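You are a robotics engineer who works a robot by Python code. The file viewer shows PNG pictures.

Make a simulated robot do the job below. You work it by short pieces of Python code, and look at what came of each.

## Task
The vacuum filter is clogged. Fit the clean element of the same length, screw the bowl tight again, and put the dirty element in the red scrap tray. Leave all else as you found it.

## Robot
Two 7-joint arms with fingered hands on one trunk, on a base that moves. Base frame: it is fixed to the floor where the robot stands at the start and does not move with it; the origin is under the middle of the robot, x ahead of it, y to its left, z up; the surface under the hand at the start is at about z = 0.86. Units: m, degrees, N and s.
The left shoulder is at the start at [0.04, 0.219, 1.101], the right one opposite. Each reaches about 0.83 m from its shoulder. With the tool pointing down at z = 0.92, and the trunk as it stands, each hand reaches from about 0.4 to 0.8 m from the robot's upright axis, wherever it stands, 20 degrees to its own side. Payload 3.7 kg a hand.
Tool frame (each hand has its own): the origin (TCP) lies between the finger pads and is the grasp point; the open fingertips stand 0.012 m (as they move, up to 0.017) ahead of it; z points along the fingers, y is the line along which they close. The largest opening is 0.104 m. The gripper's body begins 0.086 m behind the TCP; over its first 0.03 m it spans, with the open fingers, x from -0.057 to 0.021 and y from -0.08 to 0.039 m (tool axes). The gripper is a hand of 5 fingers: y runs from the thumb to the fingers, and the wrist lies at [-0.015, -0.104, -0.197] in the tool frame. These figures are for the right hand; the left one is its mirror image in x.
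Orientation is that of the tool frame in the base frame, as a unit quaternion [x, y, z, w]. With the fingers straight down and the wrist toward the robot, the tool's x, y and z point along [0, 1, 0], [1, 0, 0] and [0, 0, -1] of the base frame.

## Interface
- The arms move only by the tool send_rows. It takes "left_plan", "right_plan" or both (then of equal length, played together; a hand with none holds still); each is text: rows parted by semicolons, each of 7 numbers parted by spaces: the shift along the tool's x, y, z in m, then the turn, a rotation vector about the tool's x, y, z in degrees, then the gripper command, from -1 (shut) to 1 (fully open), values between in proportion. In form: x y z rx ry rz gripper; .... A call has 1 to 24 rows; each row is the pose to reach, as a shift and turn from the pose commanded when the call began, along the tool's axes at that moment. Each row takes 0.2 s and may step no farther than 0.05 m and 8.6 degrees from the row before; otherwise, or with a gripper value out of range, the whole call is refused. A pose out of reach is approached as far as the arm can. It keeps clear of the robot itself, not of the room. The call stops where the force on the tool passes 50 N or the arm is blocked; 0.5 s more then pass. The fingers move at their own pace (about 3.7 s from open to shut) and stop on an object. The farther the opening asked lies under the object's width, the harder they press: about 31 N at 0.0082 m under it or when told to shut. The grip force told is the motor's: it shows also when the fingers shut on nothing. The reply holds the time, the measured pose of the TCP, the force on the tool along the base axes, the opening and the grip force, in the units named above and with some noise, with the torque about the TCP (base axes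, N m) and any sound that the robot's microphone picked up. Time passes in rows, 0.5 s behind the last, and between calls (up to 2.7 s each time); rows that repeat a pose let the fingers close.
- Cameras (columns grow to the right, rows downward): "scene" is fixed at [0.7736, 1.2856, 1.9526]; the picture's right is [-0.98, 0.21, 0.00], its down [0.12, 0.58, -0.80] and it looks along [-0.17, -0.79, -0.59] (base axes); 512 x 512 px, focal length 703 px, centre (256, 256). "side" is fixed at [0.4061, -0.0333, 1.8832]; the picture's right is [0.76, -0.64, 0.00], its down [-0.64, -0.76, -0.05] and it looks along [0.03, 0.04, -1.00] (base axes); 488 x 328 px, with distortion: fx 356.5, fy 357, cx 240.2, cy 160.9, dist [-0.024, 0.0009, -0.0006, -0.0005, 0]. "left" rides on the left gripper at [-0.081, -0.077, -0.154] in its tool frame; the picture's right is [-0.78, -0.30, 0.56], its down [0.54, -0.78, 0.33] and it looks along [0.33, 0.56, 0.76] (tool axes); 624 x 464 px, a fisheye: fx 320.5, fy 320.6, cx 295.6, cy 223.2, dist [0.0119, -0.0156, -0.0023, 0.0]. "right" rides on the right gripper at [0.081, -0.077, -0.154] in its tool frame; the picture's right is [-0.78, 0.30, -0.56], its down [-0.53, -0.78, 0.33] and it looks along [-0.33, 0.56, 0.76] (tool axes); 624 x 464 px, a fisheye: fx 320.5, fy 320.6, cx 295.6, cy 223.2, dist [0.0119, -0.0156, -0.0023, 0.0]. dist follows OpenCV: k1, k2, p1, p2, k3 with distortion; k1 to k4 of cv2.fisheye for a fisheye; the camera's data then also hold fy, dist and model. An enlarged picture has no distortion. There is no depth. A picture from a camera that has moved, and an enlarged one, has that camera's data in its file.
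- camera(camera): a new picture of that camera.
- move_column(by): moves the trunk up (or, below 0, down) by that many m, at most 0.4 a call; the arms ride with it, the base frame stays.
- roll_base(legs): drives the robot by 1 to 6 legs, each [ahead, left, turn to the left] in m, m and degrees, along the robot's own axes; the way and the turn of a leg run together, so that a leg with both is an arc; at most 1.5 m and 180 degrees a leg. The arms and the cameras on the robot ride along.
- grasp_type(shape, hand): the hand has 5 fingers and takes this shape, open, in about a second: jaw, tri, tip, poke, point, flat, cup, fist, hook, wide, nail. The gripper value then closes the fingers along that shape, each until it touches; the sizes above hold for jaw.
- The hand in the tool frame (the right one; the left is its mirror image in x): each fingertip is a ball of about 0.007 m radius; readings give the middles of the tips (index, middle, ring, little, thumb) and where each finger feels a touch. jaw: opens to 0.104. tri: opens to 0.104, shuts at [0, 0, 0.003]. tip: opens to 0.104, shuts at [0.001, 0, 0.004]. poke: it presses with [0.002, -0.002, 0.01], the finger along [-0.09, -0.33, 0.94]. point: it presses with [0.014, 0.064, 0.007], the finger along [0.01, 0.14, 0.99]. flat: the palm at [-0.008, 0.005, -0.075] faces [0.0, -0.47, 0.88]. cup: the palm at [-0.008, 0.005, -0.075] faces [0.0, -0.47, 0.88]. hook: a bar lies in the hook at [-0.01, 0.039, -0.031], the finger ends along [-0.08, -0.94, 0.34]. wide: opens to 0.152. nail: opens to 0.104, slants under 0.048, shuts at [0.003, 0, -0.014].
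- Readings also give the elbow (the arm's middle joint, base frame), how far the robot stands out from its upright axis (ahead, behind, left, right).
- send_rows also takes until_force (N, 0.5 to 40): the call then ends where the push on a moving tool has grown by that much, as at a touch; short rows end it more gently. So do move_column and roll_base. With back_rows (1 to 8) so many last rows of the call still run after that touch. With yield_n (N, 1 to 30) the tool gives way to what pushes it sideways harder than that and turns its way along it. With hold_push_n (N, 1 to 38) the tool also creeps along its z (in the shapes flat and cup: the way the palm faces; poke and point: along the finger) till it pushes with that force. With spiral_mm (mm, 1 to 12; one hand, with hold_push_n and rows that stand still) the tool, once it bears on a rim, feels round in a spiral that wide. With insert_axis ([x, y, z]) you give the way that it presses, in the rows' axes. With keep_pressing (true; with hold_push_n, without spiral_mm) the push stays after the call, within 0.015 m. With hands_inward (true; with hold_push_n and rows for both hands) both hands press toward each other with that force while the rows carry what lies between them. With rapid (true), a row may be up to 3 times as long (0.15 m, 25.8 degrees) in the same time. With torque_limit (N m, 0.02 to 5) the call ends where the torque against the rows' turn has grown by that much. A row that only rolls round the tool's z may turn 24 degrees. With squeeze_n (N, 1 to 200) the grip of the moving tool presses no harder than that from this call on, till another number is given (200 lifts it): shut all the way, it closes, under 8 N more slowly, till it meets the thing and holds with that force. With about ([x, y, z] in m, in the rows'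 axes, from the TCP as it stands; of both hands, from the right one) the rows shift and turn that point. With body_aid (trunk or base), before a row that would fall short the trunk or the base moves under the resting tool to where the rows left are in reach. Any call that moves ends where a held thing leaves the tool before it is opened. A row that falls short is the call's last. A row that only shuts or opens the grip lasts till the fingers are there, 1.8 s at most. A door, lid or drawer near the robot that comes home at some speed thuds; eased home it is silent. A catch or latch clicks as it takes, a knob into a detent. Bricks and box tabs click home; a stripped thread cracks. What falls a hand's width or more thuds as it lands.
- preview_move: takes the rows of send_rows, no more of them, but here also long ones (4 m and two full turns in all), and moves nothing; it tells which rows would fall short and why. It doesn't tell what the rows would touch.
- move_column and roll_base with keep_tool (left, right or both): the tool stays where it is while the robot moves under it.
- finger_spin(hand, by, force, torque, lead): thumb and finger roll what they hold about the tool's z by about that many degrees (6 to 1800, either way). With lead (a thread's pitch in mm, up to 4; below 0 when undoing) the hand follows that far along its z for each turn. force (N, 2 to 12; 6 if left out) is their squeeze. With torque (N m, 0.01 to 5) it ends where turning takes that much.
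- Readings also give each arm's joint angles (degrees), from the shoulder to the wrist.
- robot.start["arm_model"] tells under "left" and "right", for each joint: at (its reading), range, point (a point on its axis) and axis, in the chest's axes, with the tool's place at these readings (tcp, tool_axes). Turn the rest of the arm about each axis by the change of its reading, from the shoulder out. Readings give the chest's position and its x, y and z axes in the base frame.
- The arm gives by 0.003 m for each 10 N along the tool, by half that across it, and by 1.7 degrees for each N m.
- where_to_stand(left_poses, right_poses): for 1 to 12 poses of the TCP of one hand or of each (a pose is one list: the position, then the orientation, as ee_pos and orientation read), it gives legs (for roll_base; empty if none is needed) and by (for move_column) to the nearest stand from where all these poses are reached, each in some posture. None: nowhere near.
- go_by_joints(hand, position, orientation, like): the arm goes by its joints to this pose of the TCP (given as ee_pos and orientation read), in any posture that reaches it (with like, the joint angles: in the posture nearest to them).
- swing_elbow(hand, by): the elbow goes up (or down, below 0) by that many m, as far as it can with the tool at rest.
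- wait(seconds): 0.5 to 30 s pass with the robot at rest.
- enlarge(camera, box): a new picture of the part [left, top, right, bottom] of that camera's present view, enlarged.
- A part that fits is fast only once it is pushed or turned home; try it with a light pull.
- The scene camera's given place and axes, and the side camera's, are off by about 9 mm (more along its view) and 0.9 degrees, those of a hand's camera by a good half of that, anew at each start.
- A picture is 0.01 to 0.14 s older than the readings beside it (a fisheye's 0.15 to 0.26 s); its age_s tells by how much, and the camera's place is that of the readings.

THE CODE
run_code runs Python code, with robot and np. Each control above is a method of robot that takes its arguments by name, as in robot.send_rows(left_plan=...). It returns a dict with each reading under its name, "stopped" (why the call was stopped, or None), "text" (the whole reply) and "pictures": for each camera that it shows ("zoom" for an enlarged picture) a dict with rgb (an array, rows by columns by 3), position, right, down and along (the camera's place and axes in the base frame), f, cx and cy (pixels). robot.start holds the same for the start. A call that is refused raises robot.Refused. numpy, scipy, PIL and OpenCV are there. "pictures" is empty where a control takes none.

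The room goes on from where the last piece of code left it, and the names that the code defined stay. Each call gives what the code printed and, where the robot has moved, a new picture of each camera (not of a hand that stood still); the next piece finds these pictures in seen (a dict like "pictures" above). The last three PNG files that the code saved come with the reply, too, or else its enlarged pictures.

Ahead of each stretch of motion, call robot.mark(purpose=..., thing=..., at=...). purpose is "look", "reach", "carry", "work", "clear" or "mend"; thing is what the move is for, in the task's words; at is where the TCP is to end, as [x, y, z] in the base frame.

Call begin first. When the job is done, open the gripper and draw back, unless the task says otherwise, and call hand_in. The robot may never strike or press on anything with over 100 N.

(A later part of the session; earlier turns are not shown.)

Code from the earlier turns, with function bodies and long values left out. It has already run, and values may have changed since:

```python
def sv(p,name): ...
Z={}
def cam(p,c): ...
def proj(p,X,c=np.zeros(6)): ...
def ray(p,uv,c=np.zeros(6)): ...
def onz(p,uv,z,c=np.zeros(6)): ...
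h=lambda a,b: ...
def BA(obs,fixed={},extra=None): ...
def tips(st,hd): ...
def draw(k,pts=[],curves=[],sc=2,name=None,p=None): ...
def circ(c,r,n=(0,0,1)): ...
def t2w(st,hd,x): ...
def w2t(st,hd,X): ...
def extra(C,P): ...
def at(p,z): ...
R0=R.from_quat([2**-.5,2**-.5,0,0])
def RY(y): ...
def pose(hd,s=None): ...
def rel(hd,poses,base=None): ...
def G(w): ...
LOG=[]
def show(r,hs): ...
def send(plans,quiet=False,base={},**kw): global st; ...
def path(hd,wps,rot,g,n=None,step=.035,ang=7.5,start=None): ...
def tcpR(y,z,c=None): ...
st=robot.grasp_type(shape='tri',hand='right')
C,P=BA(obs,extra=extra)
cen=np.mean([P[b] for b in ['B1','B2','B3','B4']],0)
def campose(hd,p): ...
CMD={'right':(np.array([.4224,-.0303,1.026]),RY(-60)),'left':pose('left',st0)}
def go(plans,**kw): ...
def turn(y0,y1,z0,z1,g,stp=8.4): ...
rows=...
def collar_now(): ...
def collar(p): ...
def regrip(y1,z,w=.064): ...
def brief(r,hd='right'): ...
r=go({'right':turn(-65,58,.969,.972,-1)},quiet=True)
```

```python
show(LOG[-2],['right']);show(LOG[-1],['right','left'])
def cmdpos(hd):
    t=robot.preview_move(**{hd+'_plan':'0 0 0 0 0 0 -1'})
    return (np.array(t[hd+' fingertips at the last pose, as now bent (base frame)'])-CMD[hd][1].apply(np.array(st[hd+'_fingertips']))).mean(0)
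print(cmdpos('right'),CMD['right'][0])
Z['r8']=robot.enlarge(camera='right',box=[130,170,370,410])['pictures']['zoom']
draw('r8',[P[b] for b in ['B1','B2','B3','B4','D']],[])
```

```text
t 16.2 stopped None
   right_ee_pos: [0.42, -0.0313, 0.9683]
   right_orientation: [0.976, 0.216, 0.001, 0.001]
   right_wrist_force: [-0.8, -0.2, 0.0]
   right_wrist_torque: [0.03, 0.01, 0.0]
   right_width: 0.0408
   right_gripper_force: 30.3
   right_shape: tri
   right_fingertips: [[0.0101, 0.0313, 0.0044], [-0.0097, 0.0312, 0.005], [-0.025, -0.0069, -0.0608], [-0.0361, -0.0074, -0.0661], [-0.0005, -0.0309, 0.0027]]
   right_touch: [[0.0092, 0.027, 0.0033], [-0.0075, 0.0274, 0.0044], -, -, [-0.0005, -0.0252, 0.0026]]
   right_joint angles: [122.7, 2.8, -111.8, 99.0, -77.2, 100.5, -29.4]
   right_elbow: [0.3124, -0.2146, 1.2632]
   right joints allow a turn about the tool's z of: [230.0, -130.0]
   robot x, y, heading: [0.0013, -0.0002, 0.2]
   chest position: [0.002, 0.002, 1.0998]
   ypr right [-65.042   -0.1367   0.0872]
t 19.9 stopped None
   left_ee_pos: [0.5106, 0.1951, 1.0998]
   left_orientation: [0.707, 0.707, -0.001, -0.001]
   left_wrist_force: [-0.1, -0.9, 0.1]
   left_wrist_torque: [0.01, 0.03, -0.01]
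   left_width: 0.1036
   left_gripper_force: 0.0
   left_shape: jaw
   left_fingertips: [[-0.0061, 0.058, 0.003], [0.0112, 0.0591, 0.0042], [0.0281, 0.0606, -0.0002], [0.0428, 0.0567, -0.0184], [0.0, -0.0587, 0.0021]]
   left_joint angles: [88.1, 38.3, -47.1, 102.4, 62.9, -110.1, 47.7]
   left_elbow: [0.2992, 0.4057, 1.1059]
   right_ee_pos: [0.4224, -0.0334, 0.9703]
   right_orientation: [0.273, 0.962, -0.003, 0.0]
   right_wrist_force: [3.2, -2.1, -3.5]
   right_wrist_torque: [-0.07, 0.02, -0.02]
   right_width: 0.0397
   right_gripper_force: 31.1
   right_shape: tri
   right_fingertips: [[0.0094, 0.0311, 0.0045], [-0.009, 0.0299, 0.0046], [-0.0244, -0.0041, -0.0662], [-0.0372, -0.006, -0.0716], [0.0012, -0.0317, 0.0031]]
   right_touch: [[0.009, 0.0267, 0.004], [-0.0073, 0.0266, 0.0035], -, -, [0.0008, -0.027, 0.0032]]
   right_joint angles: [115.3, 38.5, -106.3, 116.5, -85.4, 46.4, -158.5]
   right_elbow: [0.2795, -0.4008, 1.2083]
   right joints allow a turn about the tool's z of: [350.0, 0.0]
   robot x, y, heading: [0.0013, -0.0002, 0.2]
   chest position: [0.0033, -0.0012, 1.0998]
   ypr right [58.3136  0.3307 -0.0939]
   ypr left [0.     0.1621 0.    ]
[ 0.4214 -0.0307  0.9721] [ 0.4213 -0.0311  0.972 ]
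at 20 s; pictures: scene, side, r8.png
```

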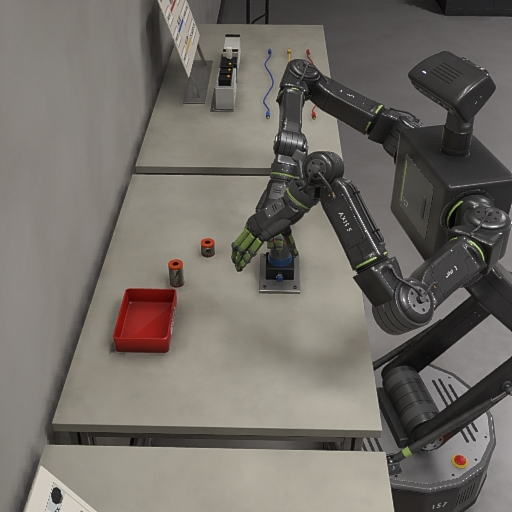

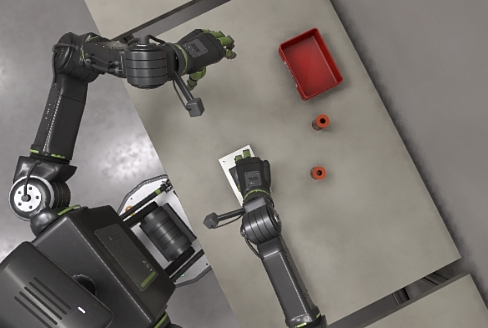

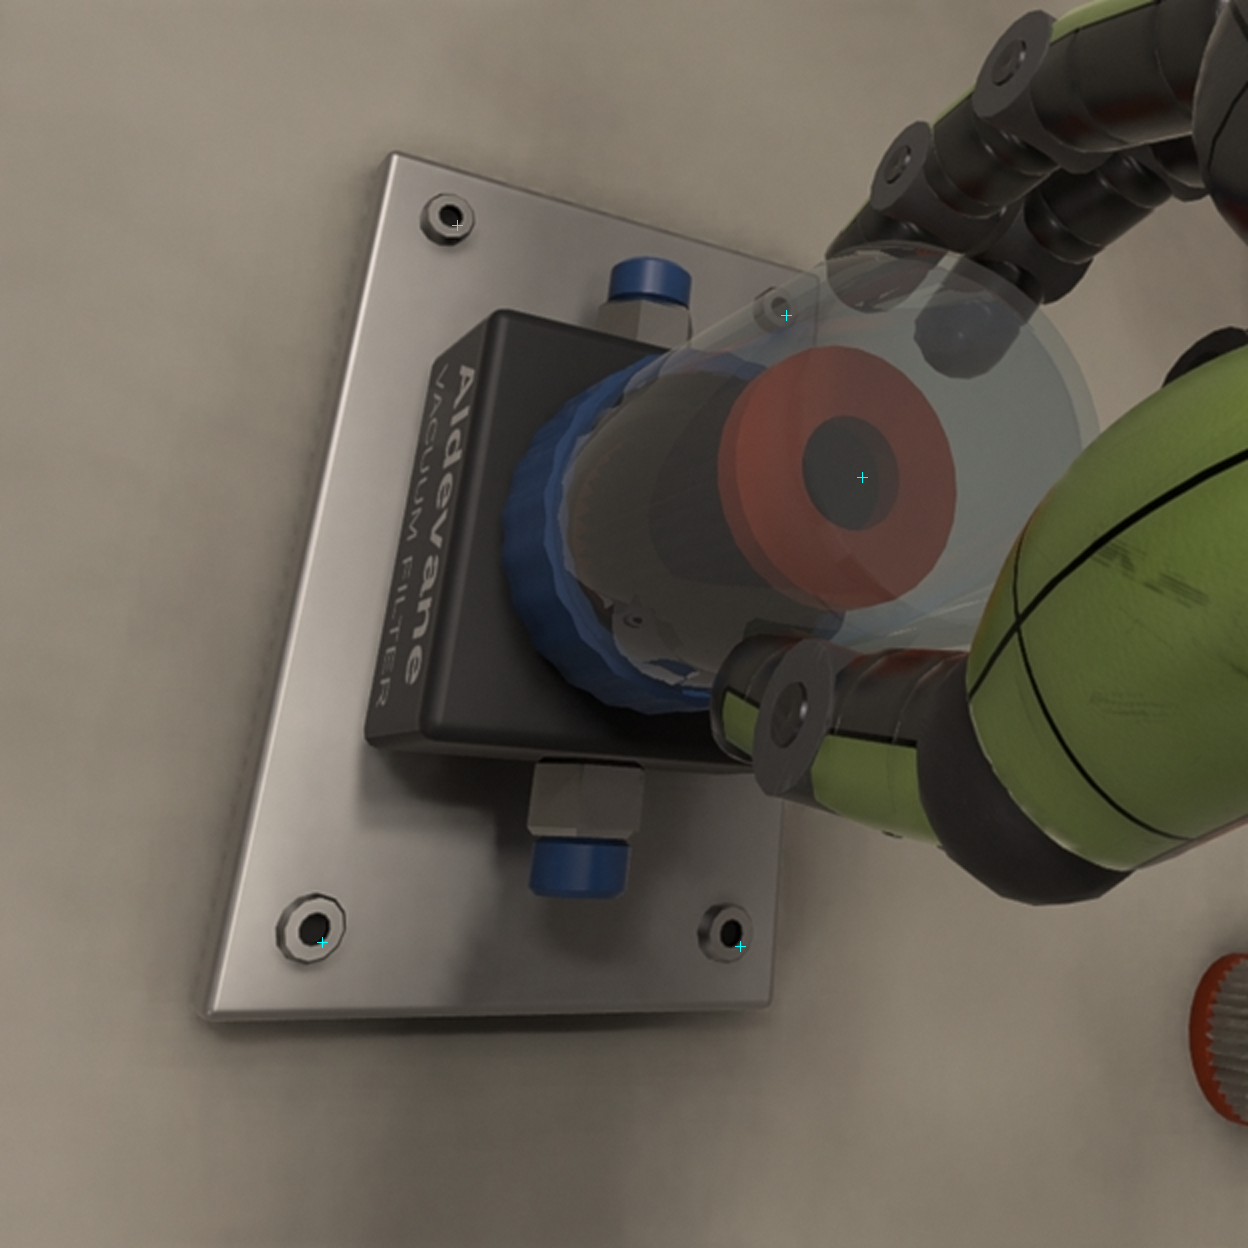

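```python
F=np.array([.4215,-.0318]);OR=np.array([0.,-.0002,0])
total=120+123;hprev=1.18
for k in range(3):
    z=.969+hprev/1000-.0008
    r=regrip(-70,z);brief(r)
    if r['stopped']: break
    r=go({'right':turn(-70,58,z,z+.0033,-1,8.55)},quiet=True);brief(r);total+=128
    hn=collar_now();print('total',total,'rise',hn)
    free=hn-hprev>1.3;hprev=hn
    if free or r['stopped']: break
draw('s6')
```

```text
25.3 None [0.4209, -0.0327, 0.9702] yaw -70.1 F [-1.8, 0.4, 0.4] T [0.07, 0.02, 0.0] 0.0409 30.8 []
28.7 None [0.4232, -0.0324, 0.9708] yaw 58.0 F [-0.6, 1.9, -5.0] T [-0.01, 0.03, -0.03] 0.0397 31.1 []
total 371 rise 1.7887602965300786
33.8 None [0.422, -0.0316, 0.9698] yaw -70.0 F [2.3, 0.2, 0.4] T [0.05, 0.0, 0.03] 0.0398 31.0 []
37.2 None [0.4213, -0.0308, 0.9707] yaw 58.0 F [-0.1, 4.1, -3.7] T [0.04, -0.03, -0.04] 0.0387 31.2 []
total 499 rise 2.566801606667557
43.1 None [0.4224, -0.0312, 0.9709] yaw -70.1 F [1.5, 1.9, -0.1] T [0.11, 0.03, -0.02] 0.0407 31.3 []
46.6 None [0.42, -0.0313, 0.9711] yaw 58.3 F [0.8, 4.9, -3.9] T [0.07, -0.05, -0.05] 0.0401 30.8 []
total 627 rise 3.2415290839566957
at 47 s; pictures: scene, side, s6.png
```

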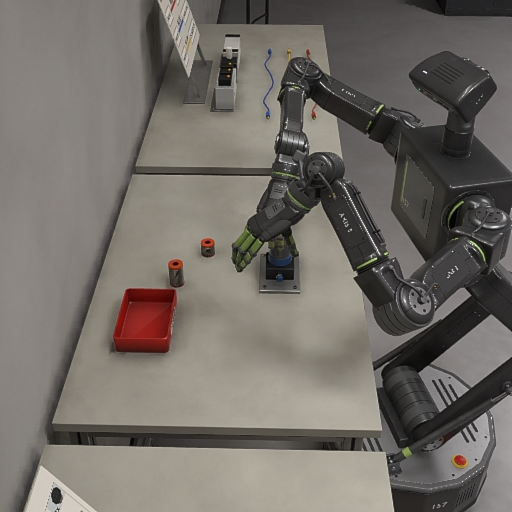

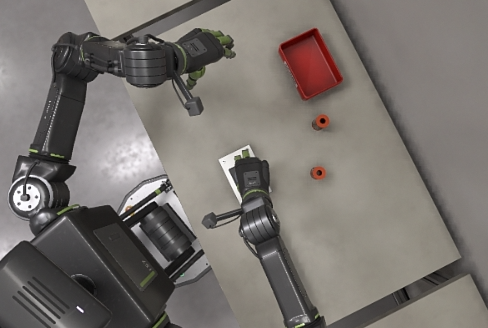

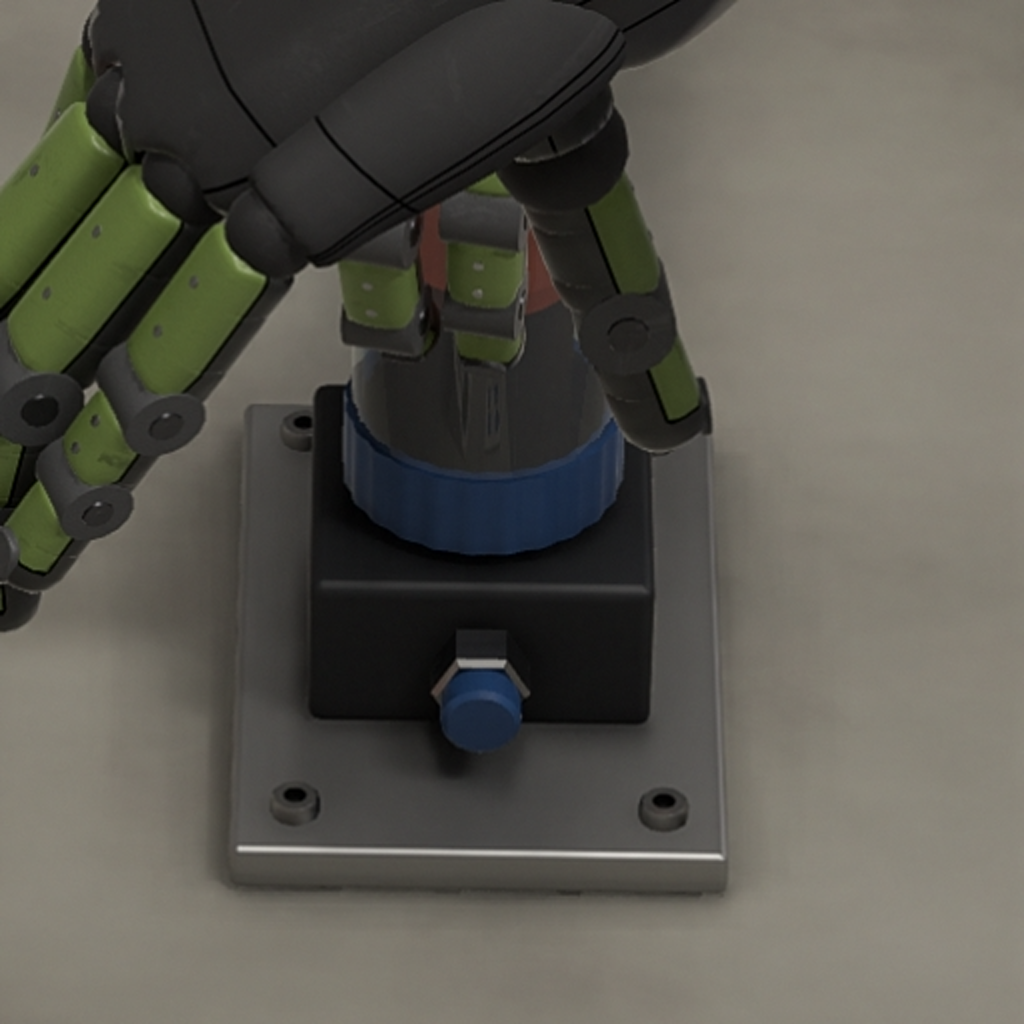

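```python
c=cmdpos('right');print(c,CMD['right'][0])
if np.linalg.norm(c-CMD['right'][0])>.0008: CMD['right']=(c,CMD['right'][1])
for k in range(3):
    z=.969+hprev/1000-.0008
    r=regrip(-70,z);brief(r)
    if r['stopped']: break
    r=go({'right':turn(-70,58,z,z+.0033,-1,8.55)},quiet=True);brief(r);total+=128
    hn=collar_now();print('total',total,'rise',hn)
    free=hn-hprev>1.2 or r['right_wrist_force'][2]>-2;hprev=hn
    if free or r['stopped']: break
draw('s6');show(r,['right'])
Z['r8']=robot.enlarge(camera='right',box=[130,170,370,410])['pictures']['zoom']
draw('r8',[P[b] for b in ['B1','B2','B3','B4','D']],[])
```

```text
[ 0.4219 -0.0313  0.9741] [ 0.4216 -0.0316  0.9741]
51.9 None [0.419, -0.0319, 0.9715] yaw -70.1 F [-3.0, 1.0, -0.3] T [0.04, 0.03, -0.02] 0.0408 31.0 []
55.2 None [0.4237, -0.0327, 0.9741] yaw 58.1 F [3.2, 0.3, -4.4] T [-0.05, 0.0, -0.08] 0.0393 30.5 []
total 755 rise 4.042336808802505
60.8 None [0.4227, -0.0323, 0.9723] yaw -70.0 F [1.4, -1.7, 0.0] T [0.0, -0.02, 0.08] 0.0408 30.4 []
64.2 None [0.4213, -0.0304, 0.9735] yaw 58.1 F [1.7, 5.4, -1.2] T [0.06, -0.04, -0.02] 0.0389 31.2 []
total 883 rise 4.665741551855618
t 64.2 stopped None
   right_ee_pos: [0.4213, -0.0304, 0.9735]
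   right_orientation: [0.275, 0.961, -0.001, 0.0]
   right_wrist_force: [1.7, 5.4, -1.2]
   right_wrist_torque: [0.06, -0.04, -0.02]
   right_width: 0.0389
   right_gripper_force: 31.2
   right_shape: tri
   right_fingertips: [[0.0091, 0.0293, 0.0039], [-0.0076, 0.0296, 0.0041], [-0.0246, -0.0038, -0.066], [-0.0374, -0.0054, -0.071], [0.0005, -0.0331, 0.0024]]
   right_touch: [[0.0081, 0.0254, 0.0038], [-0.0067, 0.0253, 0.0042], -, -, [-0.0013, -0.0282, 0.003]]
   right_joint angles: [117.2, 38.3, -108.0, 116.7, -84.4, 45.2, -158.3]
   right_elbow: [0.2757, -0.4005, 1.2142]
   right joints allow a turn about the tool's z of: [350.0, 0.0]
   robot x, y, heading: [0.0013, -0.0002, 0.2]
   chest position: [0.0028, 0.0006, 1.1003]
   ypr right [58.0619  0.1102 -0.0315]
at 64 s; pictures: scene, side, s6.png, r8.png
```

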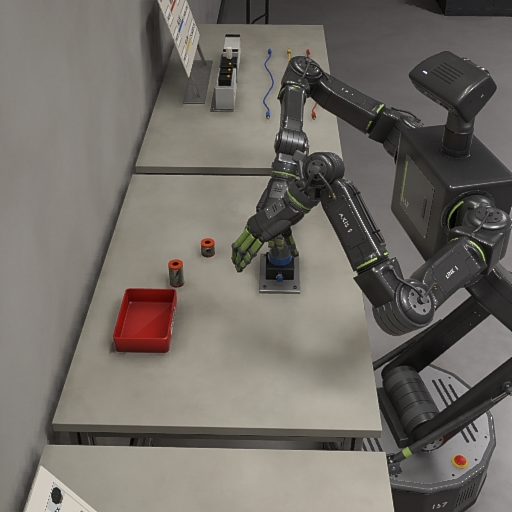

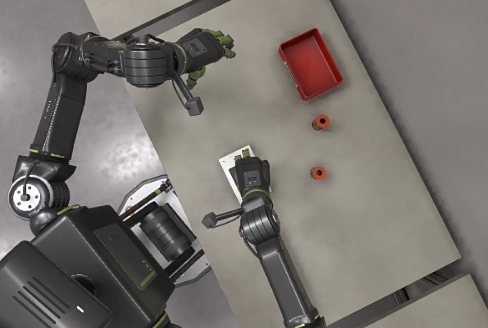

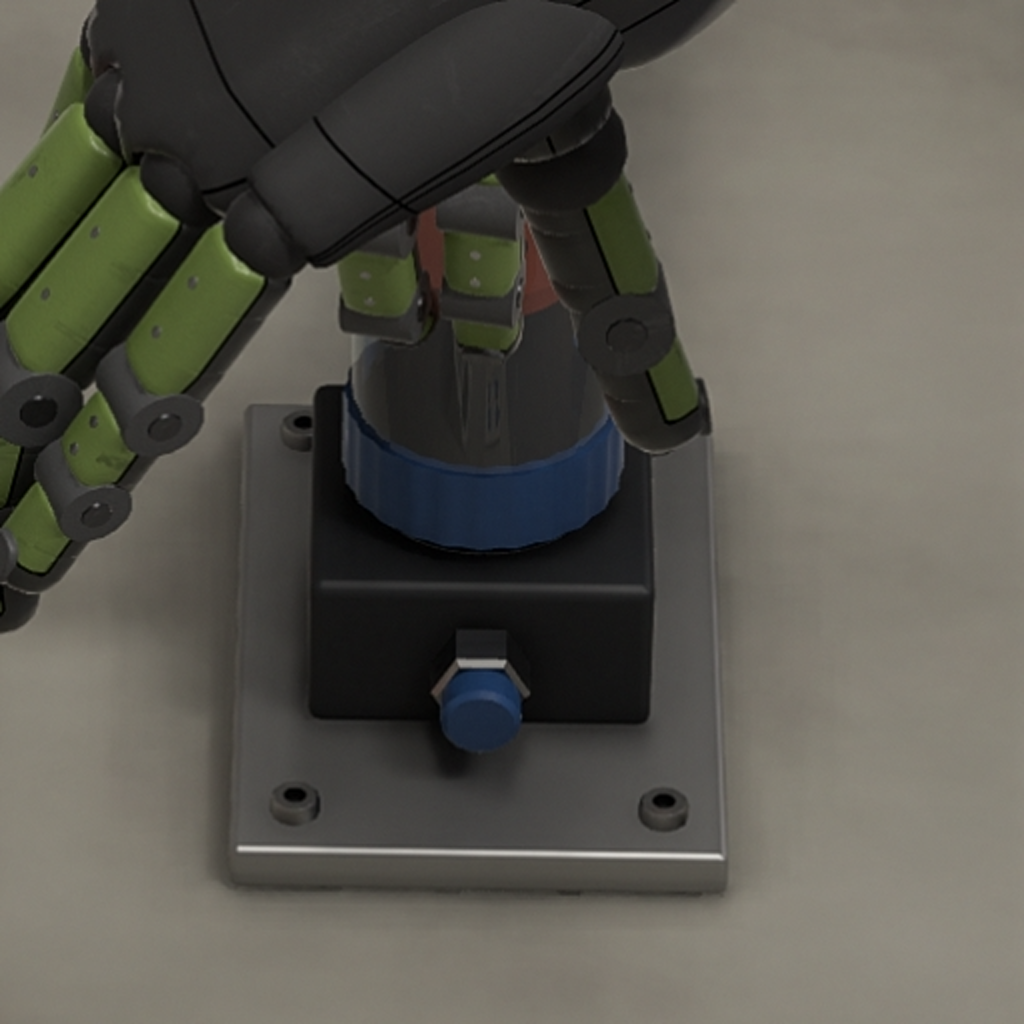

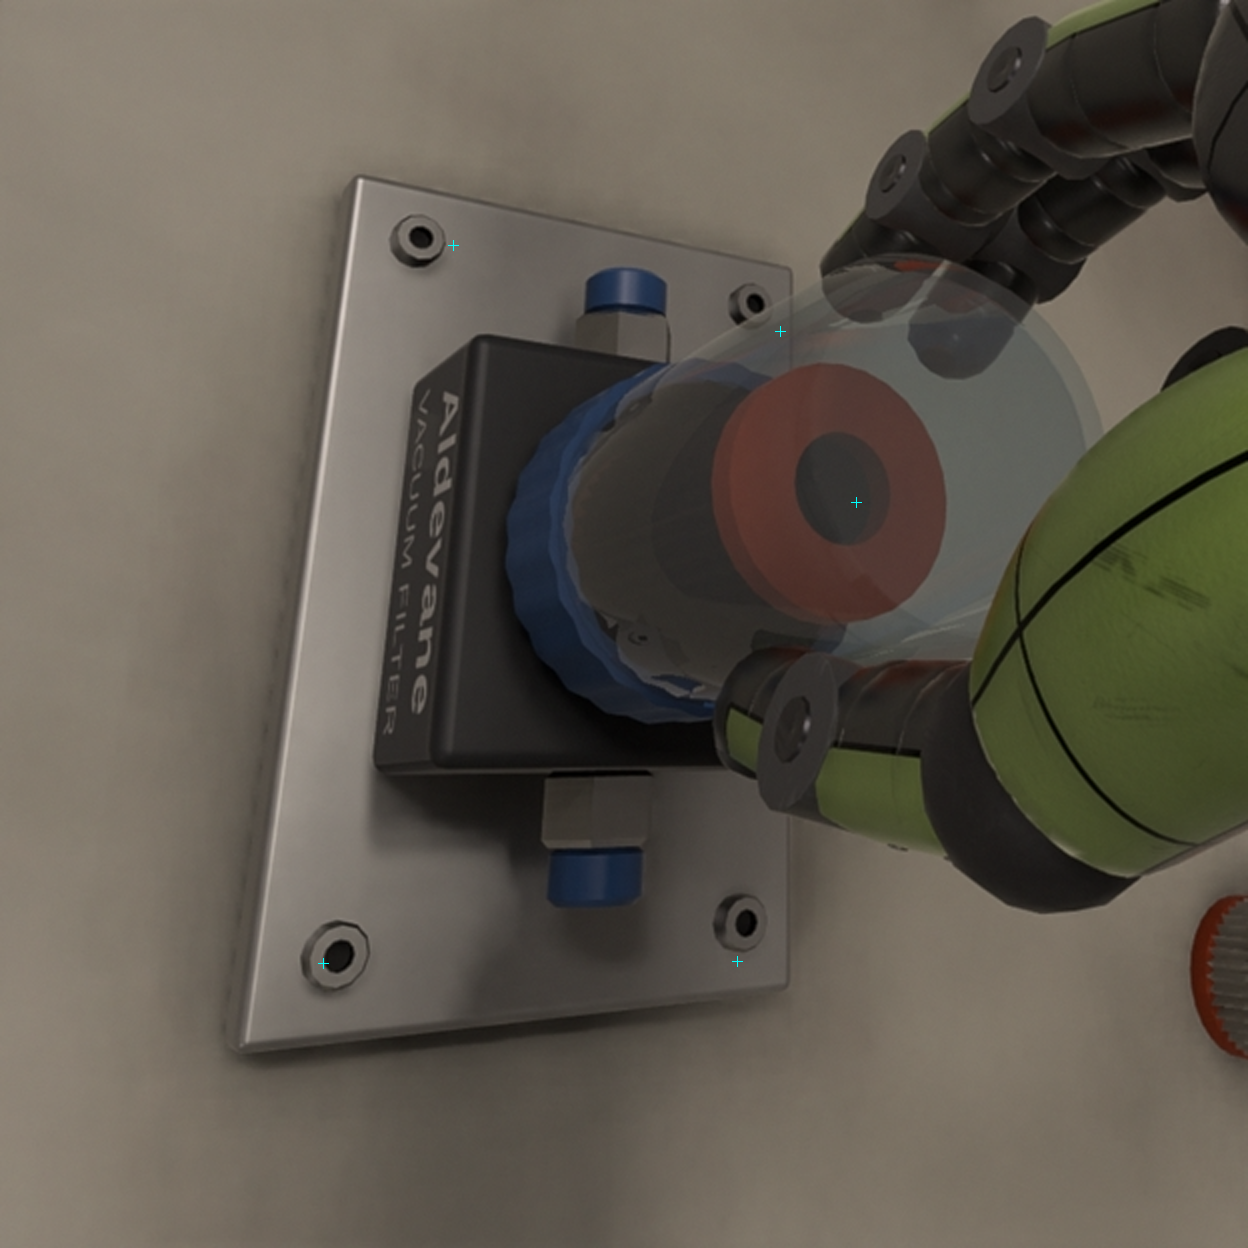

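```python
st=robot.wait(seconds=0.5);show(st,['right']);print(collar_now(),CMD['right'][0])
```

```text
t 64.7 stopped None
   right_ee_pos: [0.4214, -0.0303, 0.9735]
   right_orientation: [0.272, 0.962, -0.001, 0.001]
   right_wrist_force: [0.8, 4.2, -1.2]
   right_mean force: [0.84, 4.62, -1.34]
   right_wrist_torque: [0.04, -0.01, 0.01]
   right_width: 0.0389
   right_gripper_force: 31.5
   right_shape: tri
   right_fingertips: [[0.0091, 0.0293, 0.0039], [-0.0076, 0.0296, 0.0041], [-0.0246, -0.0038, -0.066], [-0.0374, -0.0054, -0.071], [0.0005, -0.0331, 0.0024]]
   right_touch: [[0.0078, 0.0244, 0.0046], [-0.0073, 0.0248, 0.004], -, -, [-0.0009, -0.029, 0.0024]]
   right_joint angles: [117.1, 38.2, -107.9, 116.6, -84.3, 45.2, -158.8]
   right_elbow: [0.2744, -0.4009, 1.2115]
   robot x, y, heading: [0.0013, -0.0002, 0.2]
   chest position: [0.0025, 0.0004, 1.1002]
   ypr right [58.424   0.0791 -0.1415]
4.6733522658093385 [ 0.4216 -0.0316  0.9755]
at 65 s; pictures: scene, side, 074_zoom.png
```

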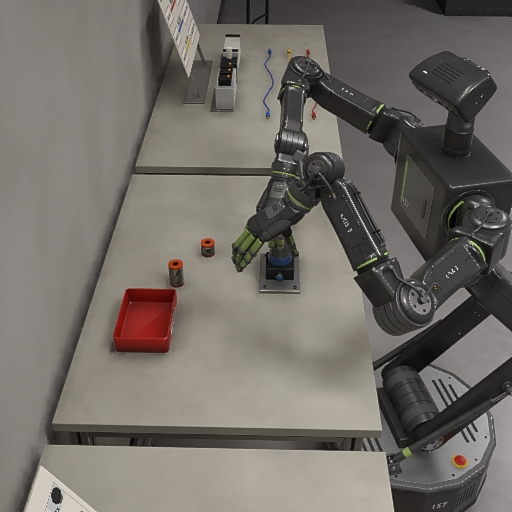

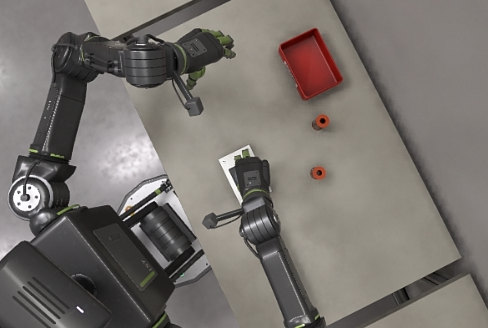

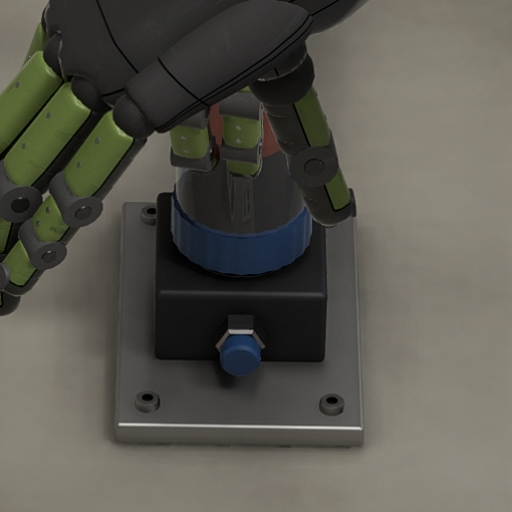

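```python
for k in range(3):
    z=.969+hprev/1000-.0008
    r=regrip(-70,z);brief(r)
    if r['stopped']: break
    r=go({'right':turn(-70,58,z,z+.004,-1,8.55)},quiet=True);brief(r);total+=128
    hn=collar_now();print('total',total,'rise',hn)
    free=hn-hprev>1.2 or r['right_wrist_force'][2]>-1.5;hprev=hn
    if free or r['stopped']: break
draw('s6');show(r,['right'])
Z['r8']=robot.enlarge(camera='right',box=[130,170,370,410])['pictures']['zoom']
draw('r8',[P[b] for b in ['B1','B2','B3','B4','D']],[])
```

```text
70.0 None [0.4221, -0.032, 0.9727] yaw -70.0 F [0.1, 0.3, 0.0] T [0.08, 0.03, -0.03] 0.0417 31.1 []
73.5 None [0.4219, -0.0314, 0.974] yaw 58.1 F [-0.8, 4.8, -5.2] T [0.02, -0.05, -0.04] 0.04 31.0 []
total 1011 rise 5.259119840835602
78.8 None [0.4201, -0.0325, 0.9728] yaw -70.1 F [-1.7, 0.7, 0.4] T [0.01, 0.01, -0.05] 0.0408 30.6 []
83.0 None [0.4217, -0.0319, 0.9766] yaw 58.1 F [-0.2, -1.0, -0.6] T [0.02, -0.03, 0.03] 0.0392 30.8 []
total 1139 rise 9.265366517526186
t 83.0 stopped None
   right_ee_pos: [0.4217, -0.0319, 0.9766]
   right_orientation: [0.275, 0.961, 0.001, 0.001]
   right_wrist_force: [-0.2, -1.0, -0.6]
   right_wrist_torque: [0.02, -0.03, 0.03]
   right_width: 0.0392
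   right_gripper_force: 30.8
   right_shape: tri
   right_fingertips: [[0.01, 0.0307, 0.0039], [-0.0081, 0.0287, 0.0041], [-0.0254, -0.0054, -0.0657], [-0.0375, -0.0054, -0.0714], [0.0005, -0.032, 0.0026]]
   right_touch: [[0.0081, 0.0263, 0.0045], [-0.007, 0.0262, 0.0038], -, -, [0.0011, -0.0277, 0.003]]
   right_joint angles: [117.5, 38.4, -107.8, 116.4, -83.7, 45.3, -158.8]
   right_elbow: [0.2763, -0.4012, 1.213]
   right joints allow a turn about the tool's z of: [350.0, 0.0]
   robot x, y, heading: [0.0013, -0.0002, 0.2]
   chest position: [0.0035, 0.0011, 1.1001]
   ypr right [58.0621 -0.1418 -0.0787]
at 83 s; pictures: scene, right, side, s6.png, r8.png
```

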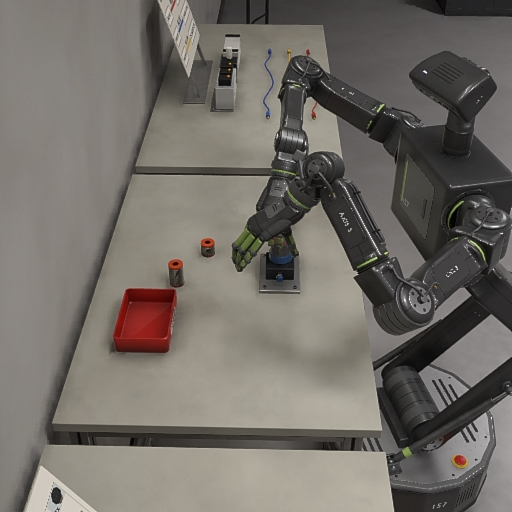

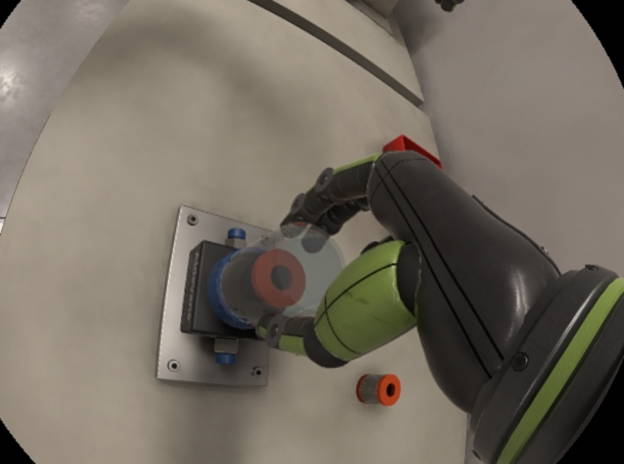

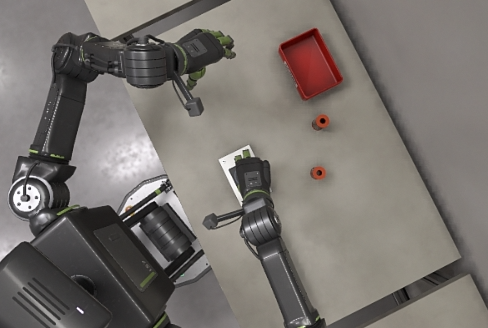

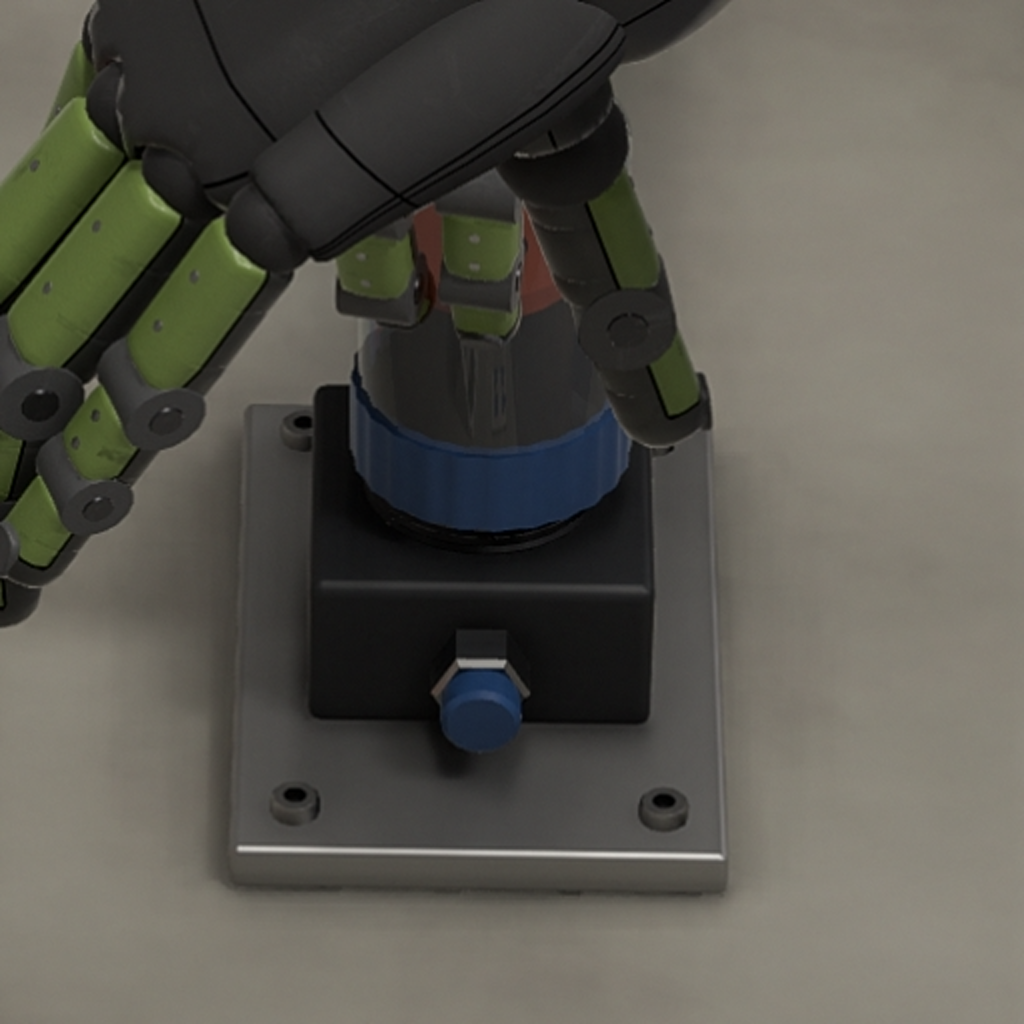

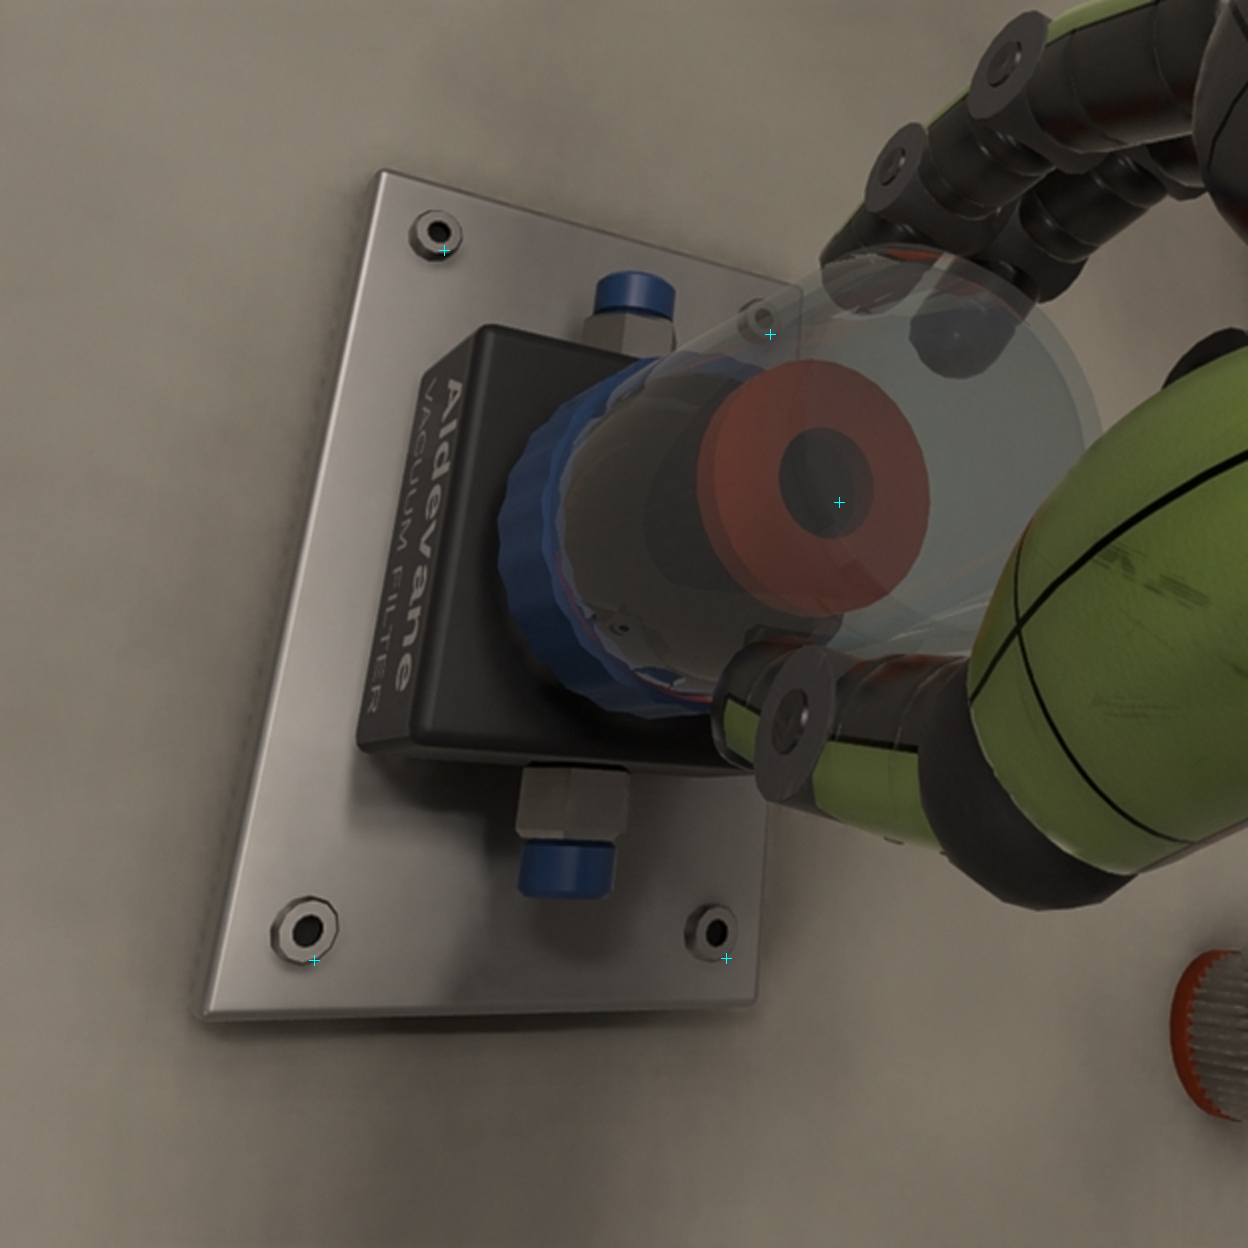

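```python
Z['r_free']=Z['r8'];st_free=st
park=np.array([.43,-.27,1.05])
robot.mark(purpose='carry',thing='filter bowl (lift off and hold aside)',at=list(park))
Fb=F+[.0008,0]
rows=[(tcpR(57,z,Fb),RY(57),-1) for z in [.981,.988,1.0,1.015,1.03,1.044]]
rows+=path('right',[at(Fb,1.056)+[0,-.015,0],park],RY(20),-1,start=rows[-1][:2])
t=robot.preview_move(right_plan=rel('right',rows,CMD['right']))['text'];print(len(rows),t)
assert t.startswith('every')
r=go({'right':rows})
Z['s7']=robot.enlarge(camera='scene',box=[240,220,325,305])['pictures']['zoom'];draw('s7',[],[circ(P['D'],.018),circ(at(P['D'],P['D'][2]-.0595),.018)])
Z['t4']=robot.enlarge(camera='side',box=[205,148,287,203])['pictures']['zoom'];draw('t4')
Z['l5']=robot.enlarge(camera='left',box=[504,210,624,345])['pictures']['zoom'];draw('l5',[],[circ(P['D'],.018),circ(at(P['D'],P['D'][2]-.0595),.018)])
```

```text
15 every row is in reach
right fingertips at the last pose, as now bent (base frame): [[0.455, -0.25, 1.046], [0.46, -0.267, 1.046], [0.434, -0.295, 1.116], [0.438, -0.306, 1.121], [0.4, -0.28, 1.047]]
t 87.1 stopped None
   right_ee_pos: [0.429, -0.2707, 1.0482]
   right_orientation: [0.574, 0.819, -0.002, 0.001]
   right_wrist_force: [-0.4, 0.6, 0.0]
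   right_wrist_torque: [-0.01, -0.02, 0.0]
   right_width: 0.0401
   right_gripper_force: 30.9
   right_shape: tri
   right_fingertips: [[0.008, 0.0303, 0.0042], [-0.0092, 0.0289, 0.004], [-0.0254, -0.0054, -0.0657], [-0.0375, -0.0054, -0.0714], [0.0005, -0.032, 0.0026]]
   right_touch: [[0.0085, 0.0259, 0.004], [-0.0072, 0.0262, 0.0038], -, -, [0.0008, -0.028, 0.0035]]
   right_joint angles: [134.9, 71.8, -111.5, 119.2, -85.0, 69.4, -151.5]
   right_elbow: [0.1261, -0.517, 1.1781]
   right joints allow a turn about the tool's z of: [340.0, -10.0]
   robot x, y, heading: [0.0013, -0.0002, 0.2]
   chest position: [0.0021, -0.0006, 1.0998]
   ypr right [19.95    0.1219 -0.2253]
at 87 s; pictures: scene, right, side, s7.png, t4.png, l5.png
```

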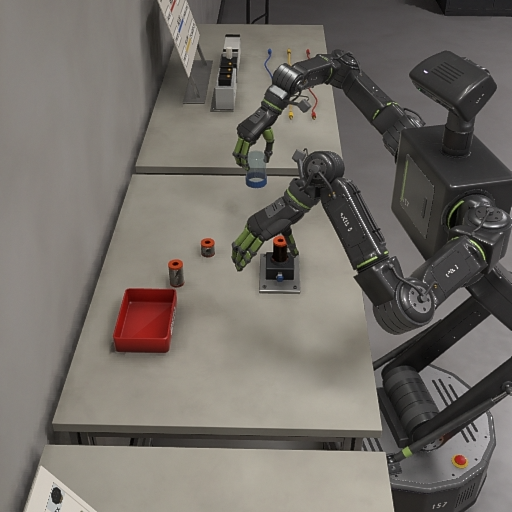

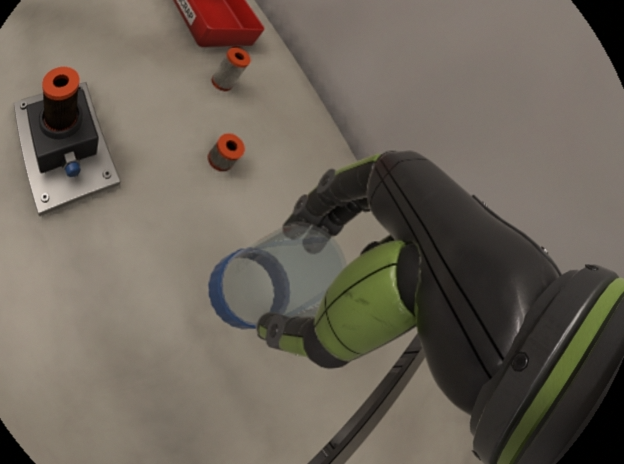

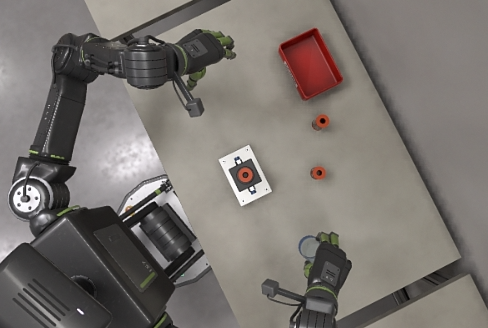

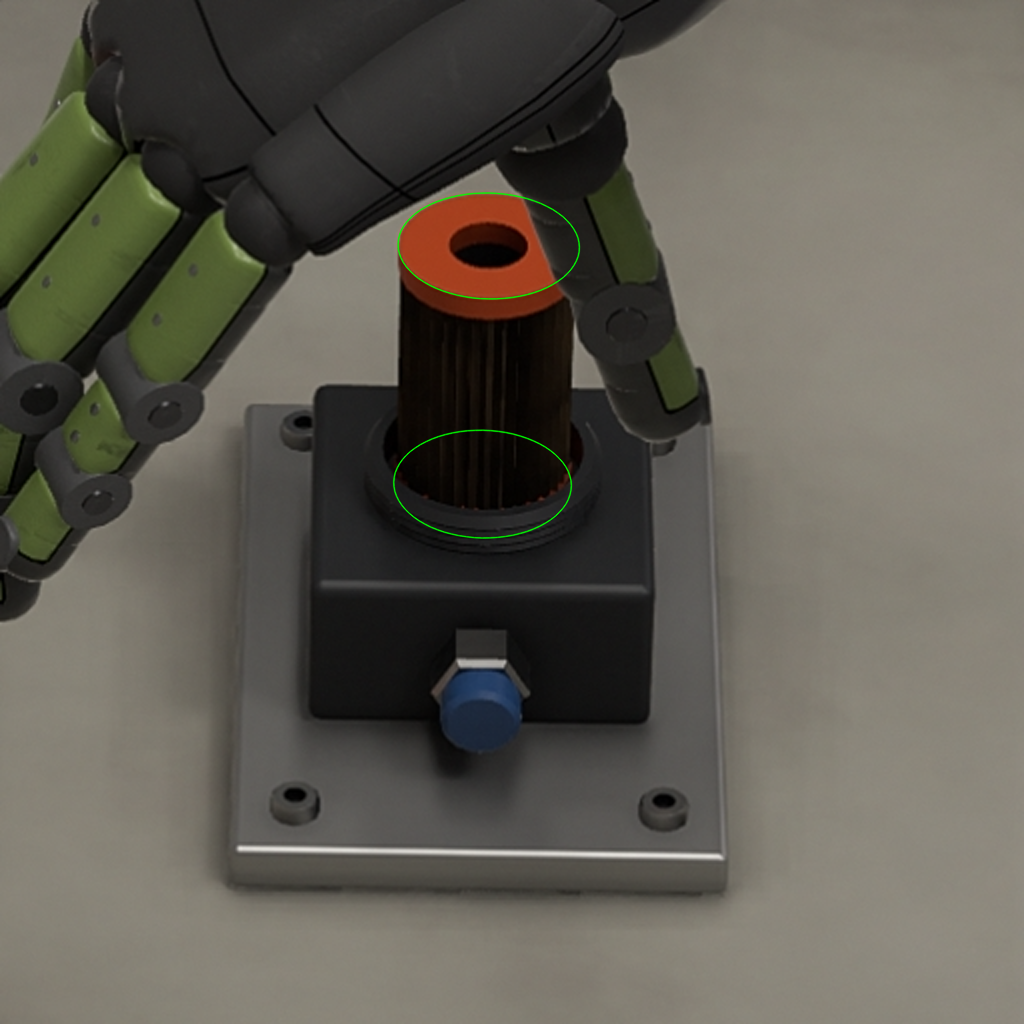

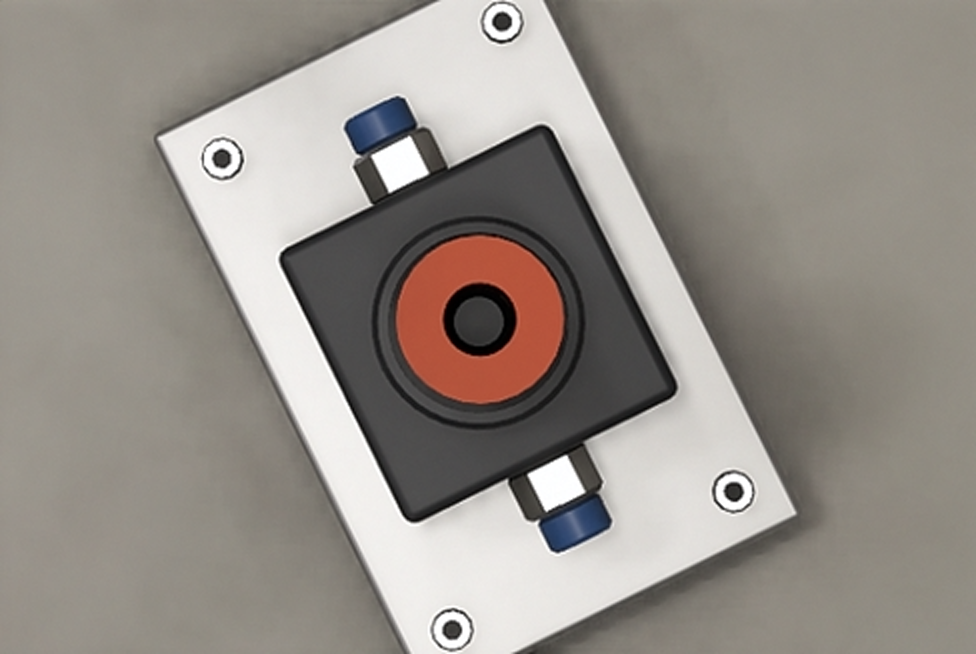

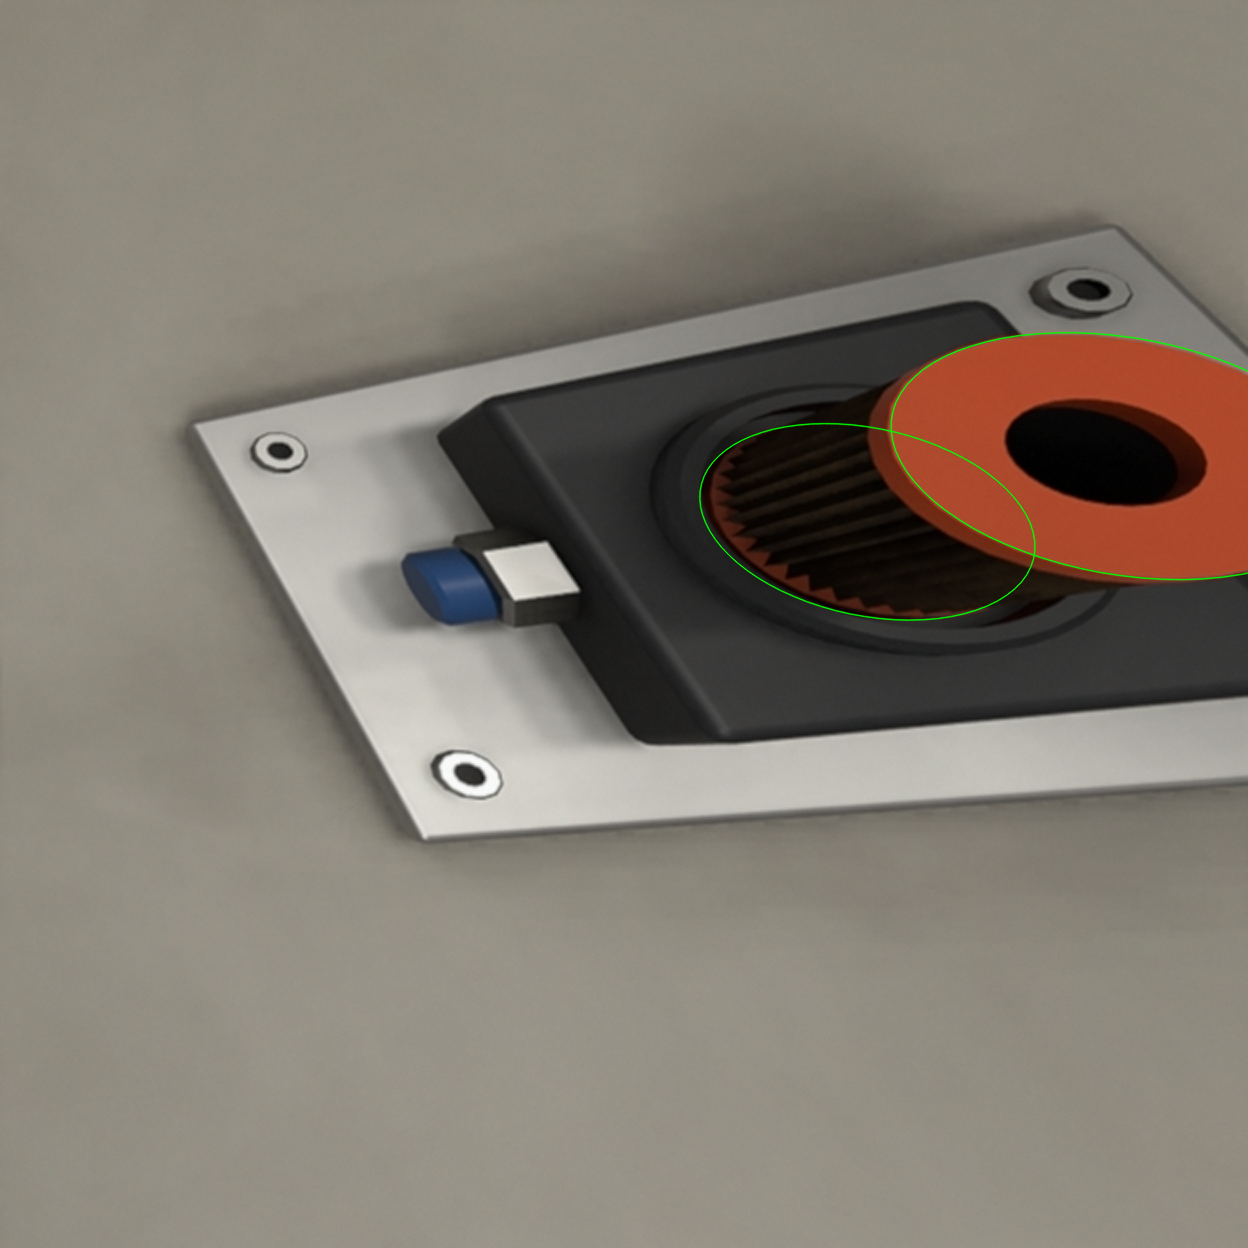

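```python
D=P['D'][:2].copy();YL=-20
robot.mark(purpose='reach',thing='dirty element',at=list(at(D,.959)))
st=robot.grasp_type(shape='tri',hand='left')
CMD['left']=(cmdpos('left'),RY(0));print(CMD['left'][0],st['left_ee_pos'])
rows=path('left',[at(D,1.055)+[.012,.03,0],at(D,1.005)],RY(YL),G(.066),start=CMD['left'])
r=go({'left':rows},squeeze_n=14)
Z['l6']=robot.enlarge(camera='left',box=[230,170,470,410])['pictures']['zoom']
draw('l6',[P[b] for b in ['B1','B2','B3','B4','D']],[circ(P['D'],.018)])
Z['r9']=robot.enlarge(camera='right',box=[20,20,160,200])['pictures']['zoom']
draw('r9',[P[b] for b in ['B1','B2','B3','B4','D']]+list(tips(st,'left')),[circ(P['D'],.018)])
```

```text
[0.5087 0.1958 1.1019] [0.5112, 0.1942, 1.1006]
t 91.1 stopped None
   left_ee_pos: [0.4213, -0.0325, 1.0045]
   left_orientation: [0.82, 0.573, -0.003, -0.002]
   left_wrist_force: [0.8, 0.2, -0.4]
   left_wrist_torque: [0.02, 0.0, 0.0]
   left_width: 0.0662
   left_gripper_force: 0.0
   left_shape: tri
   left_fingertips: [[-0.0084, 0.0404, 0.0039], [0.0089, 0.041, 0.004], [0.0252, -0.0071, -0.0558], [0.0367, -0.0078, -0.0618], [-0.0005, -0.0405, 0.0035]]
   left_joint angles: [94.0, 18.7, -73.7, 114.1, 65.1, -93.8, 71.3]
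   left_elbow: [0.3445, 0.3013, 1.128]
   left joints allow a turn about the tool's z of: [200.0, -130.0]
   robot x, y, heading: [0.0013, -0.0002, 0.2]
   chest position: [0.0019, -0.0016, 1.1]
   ypr left [-20.1103   0.3846  -0.1505]
at 91 s; pictures: scene, left, side, l6.png, r9.png
```

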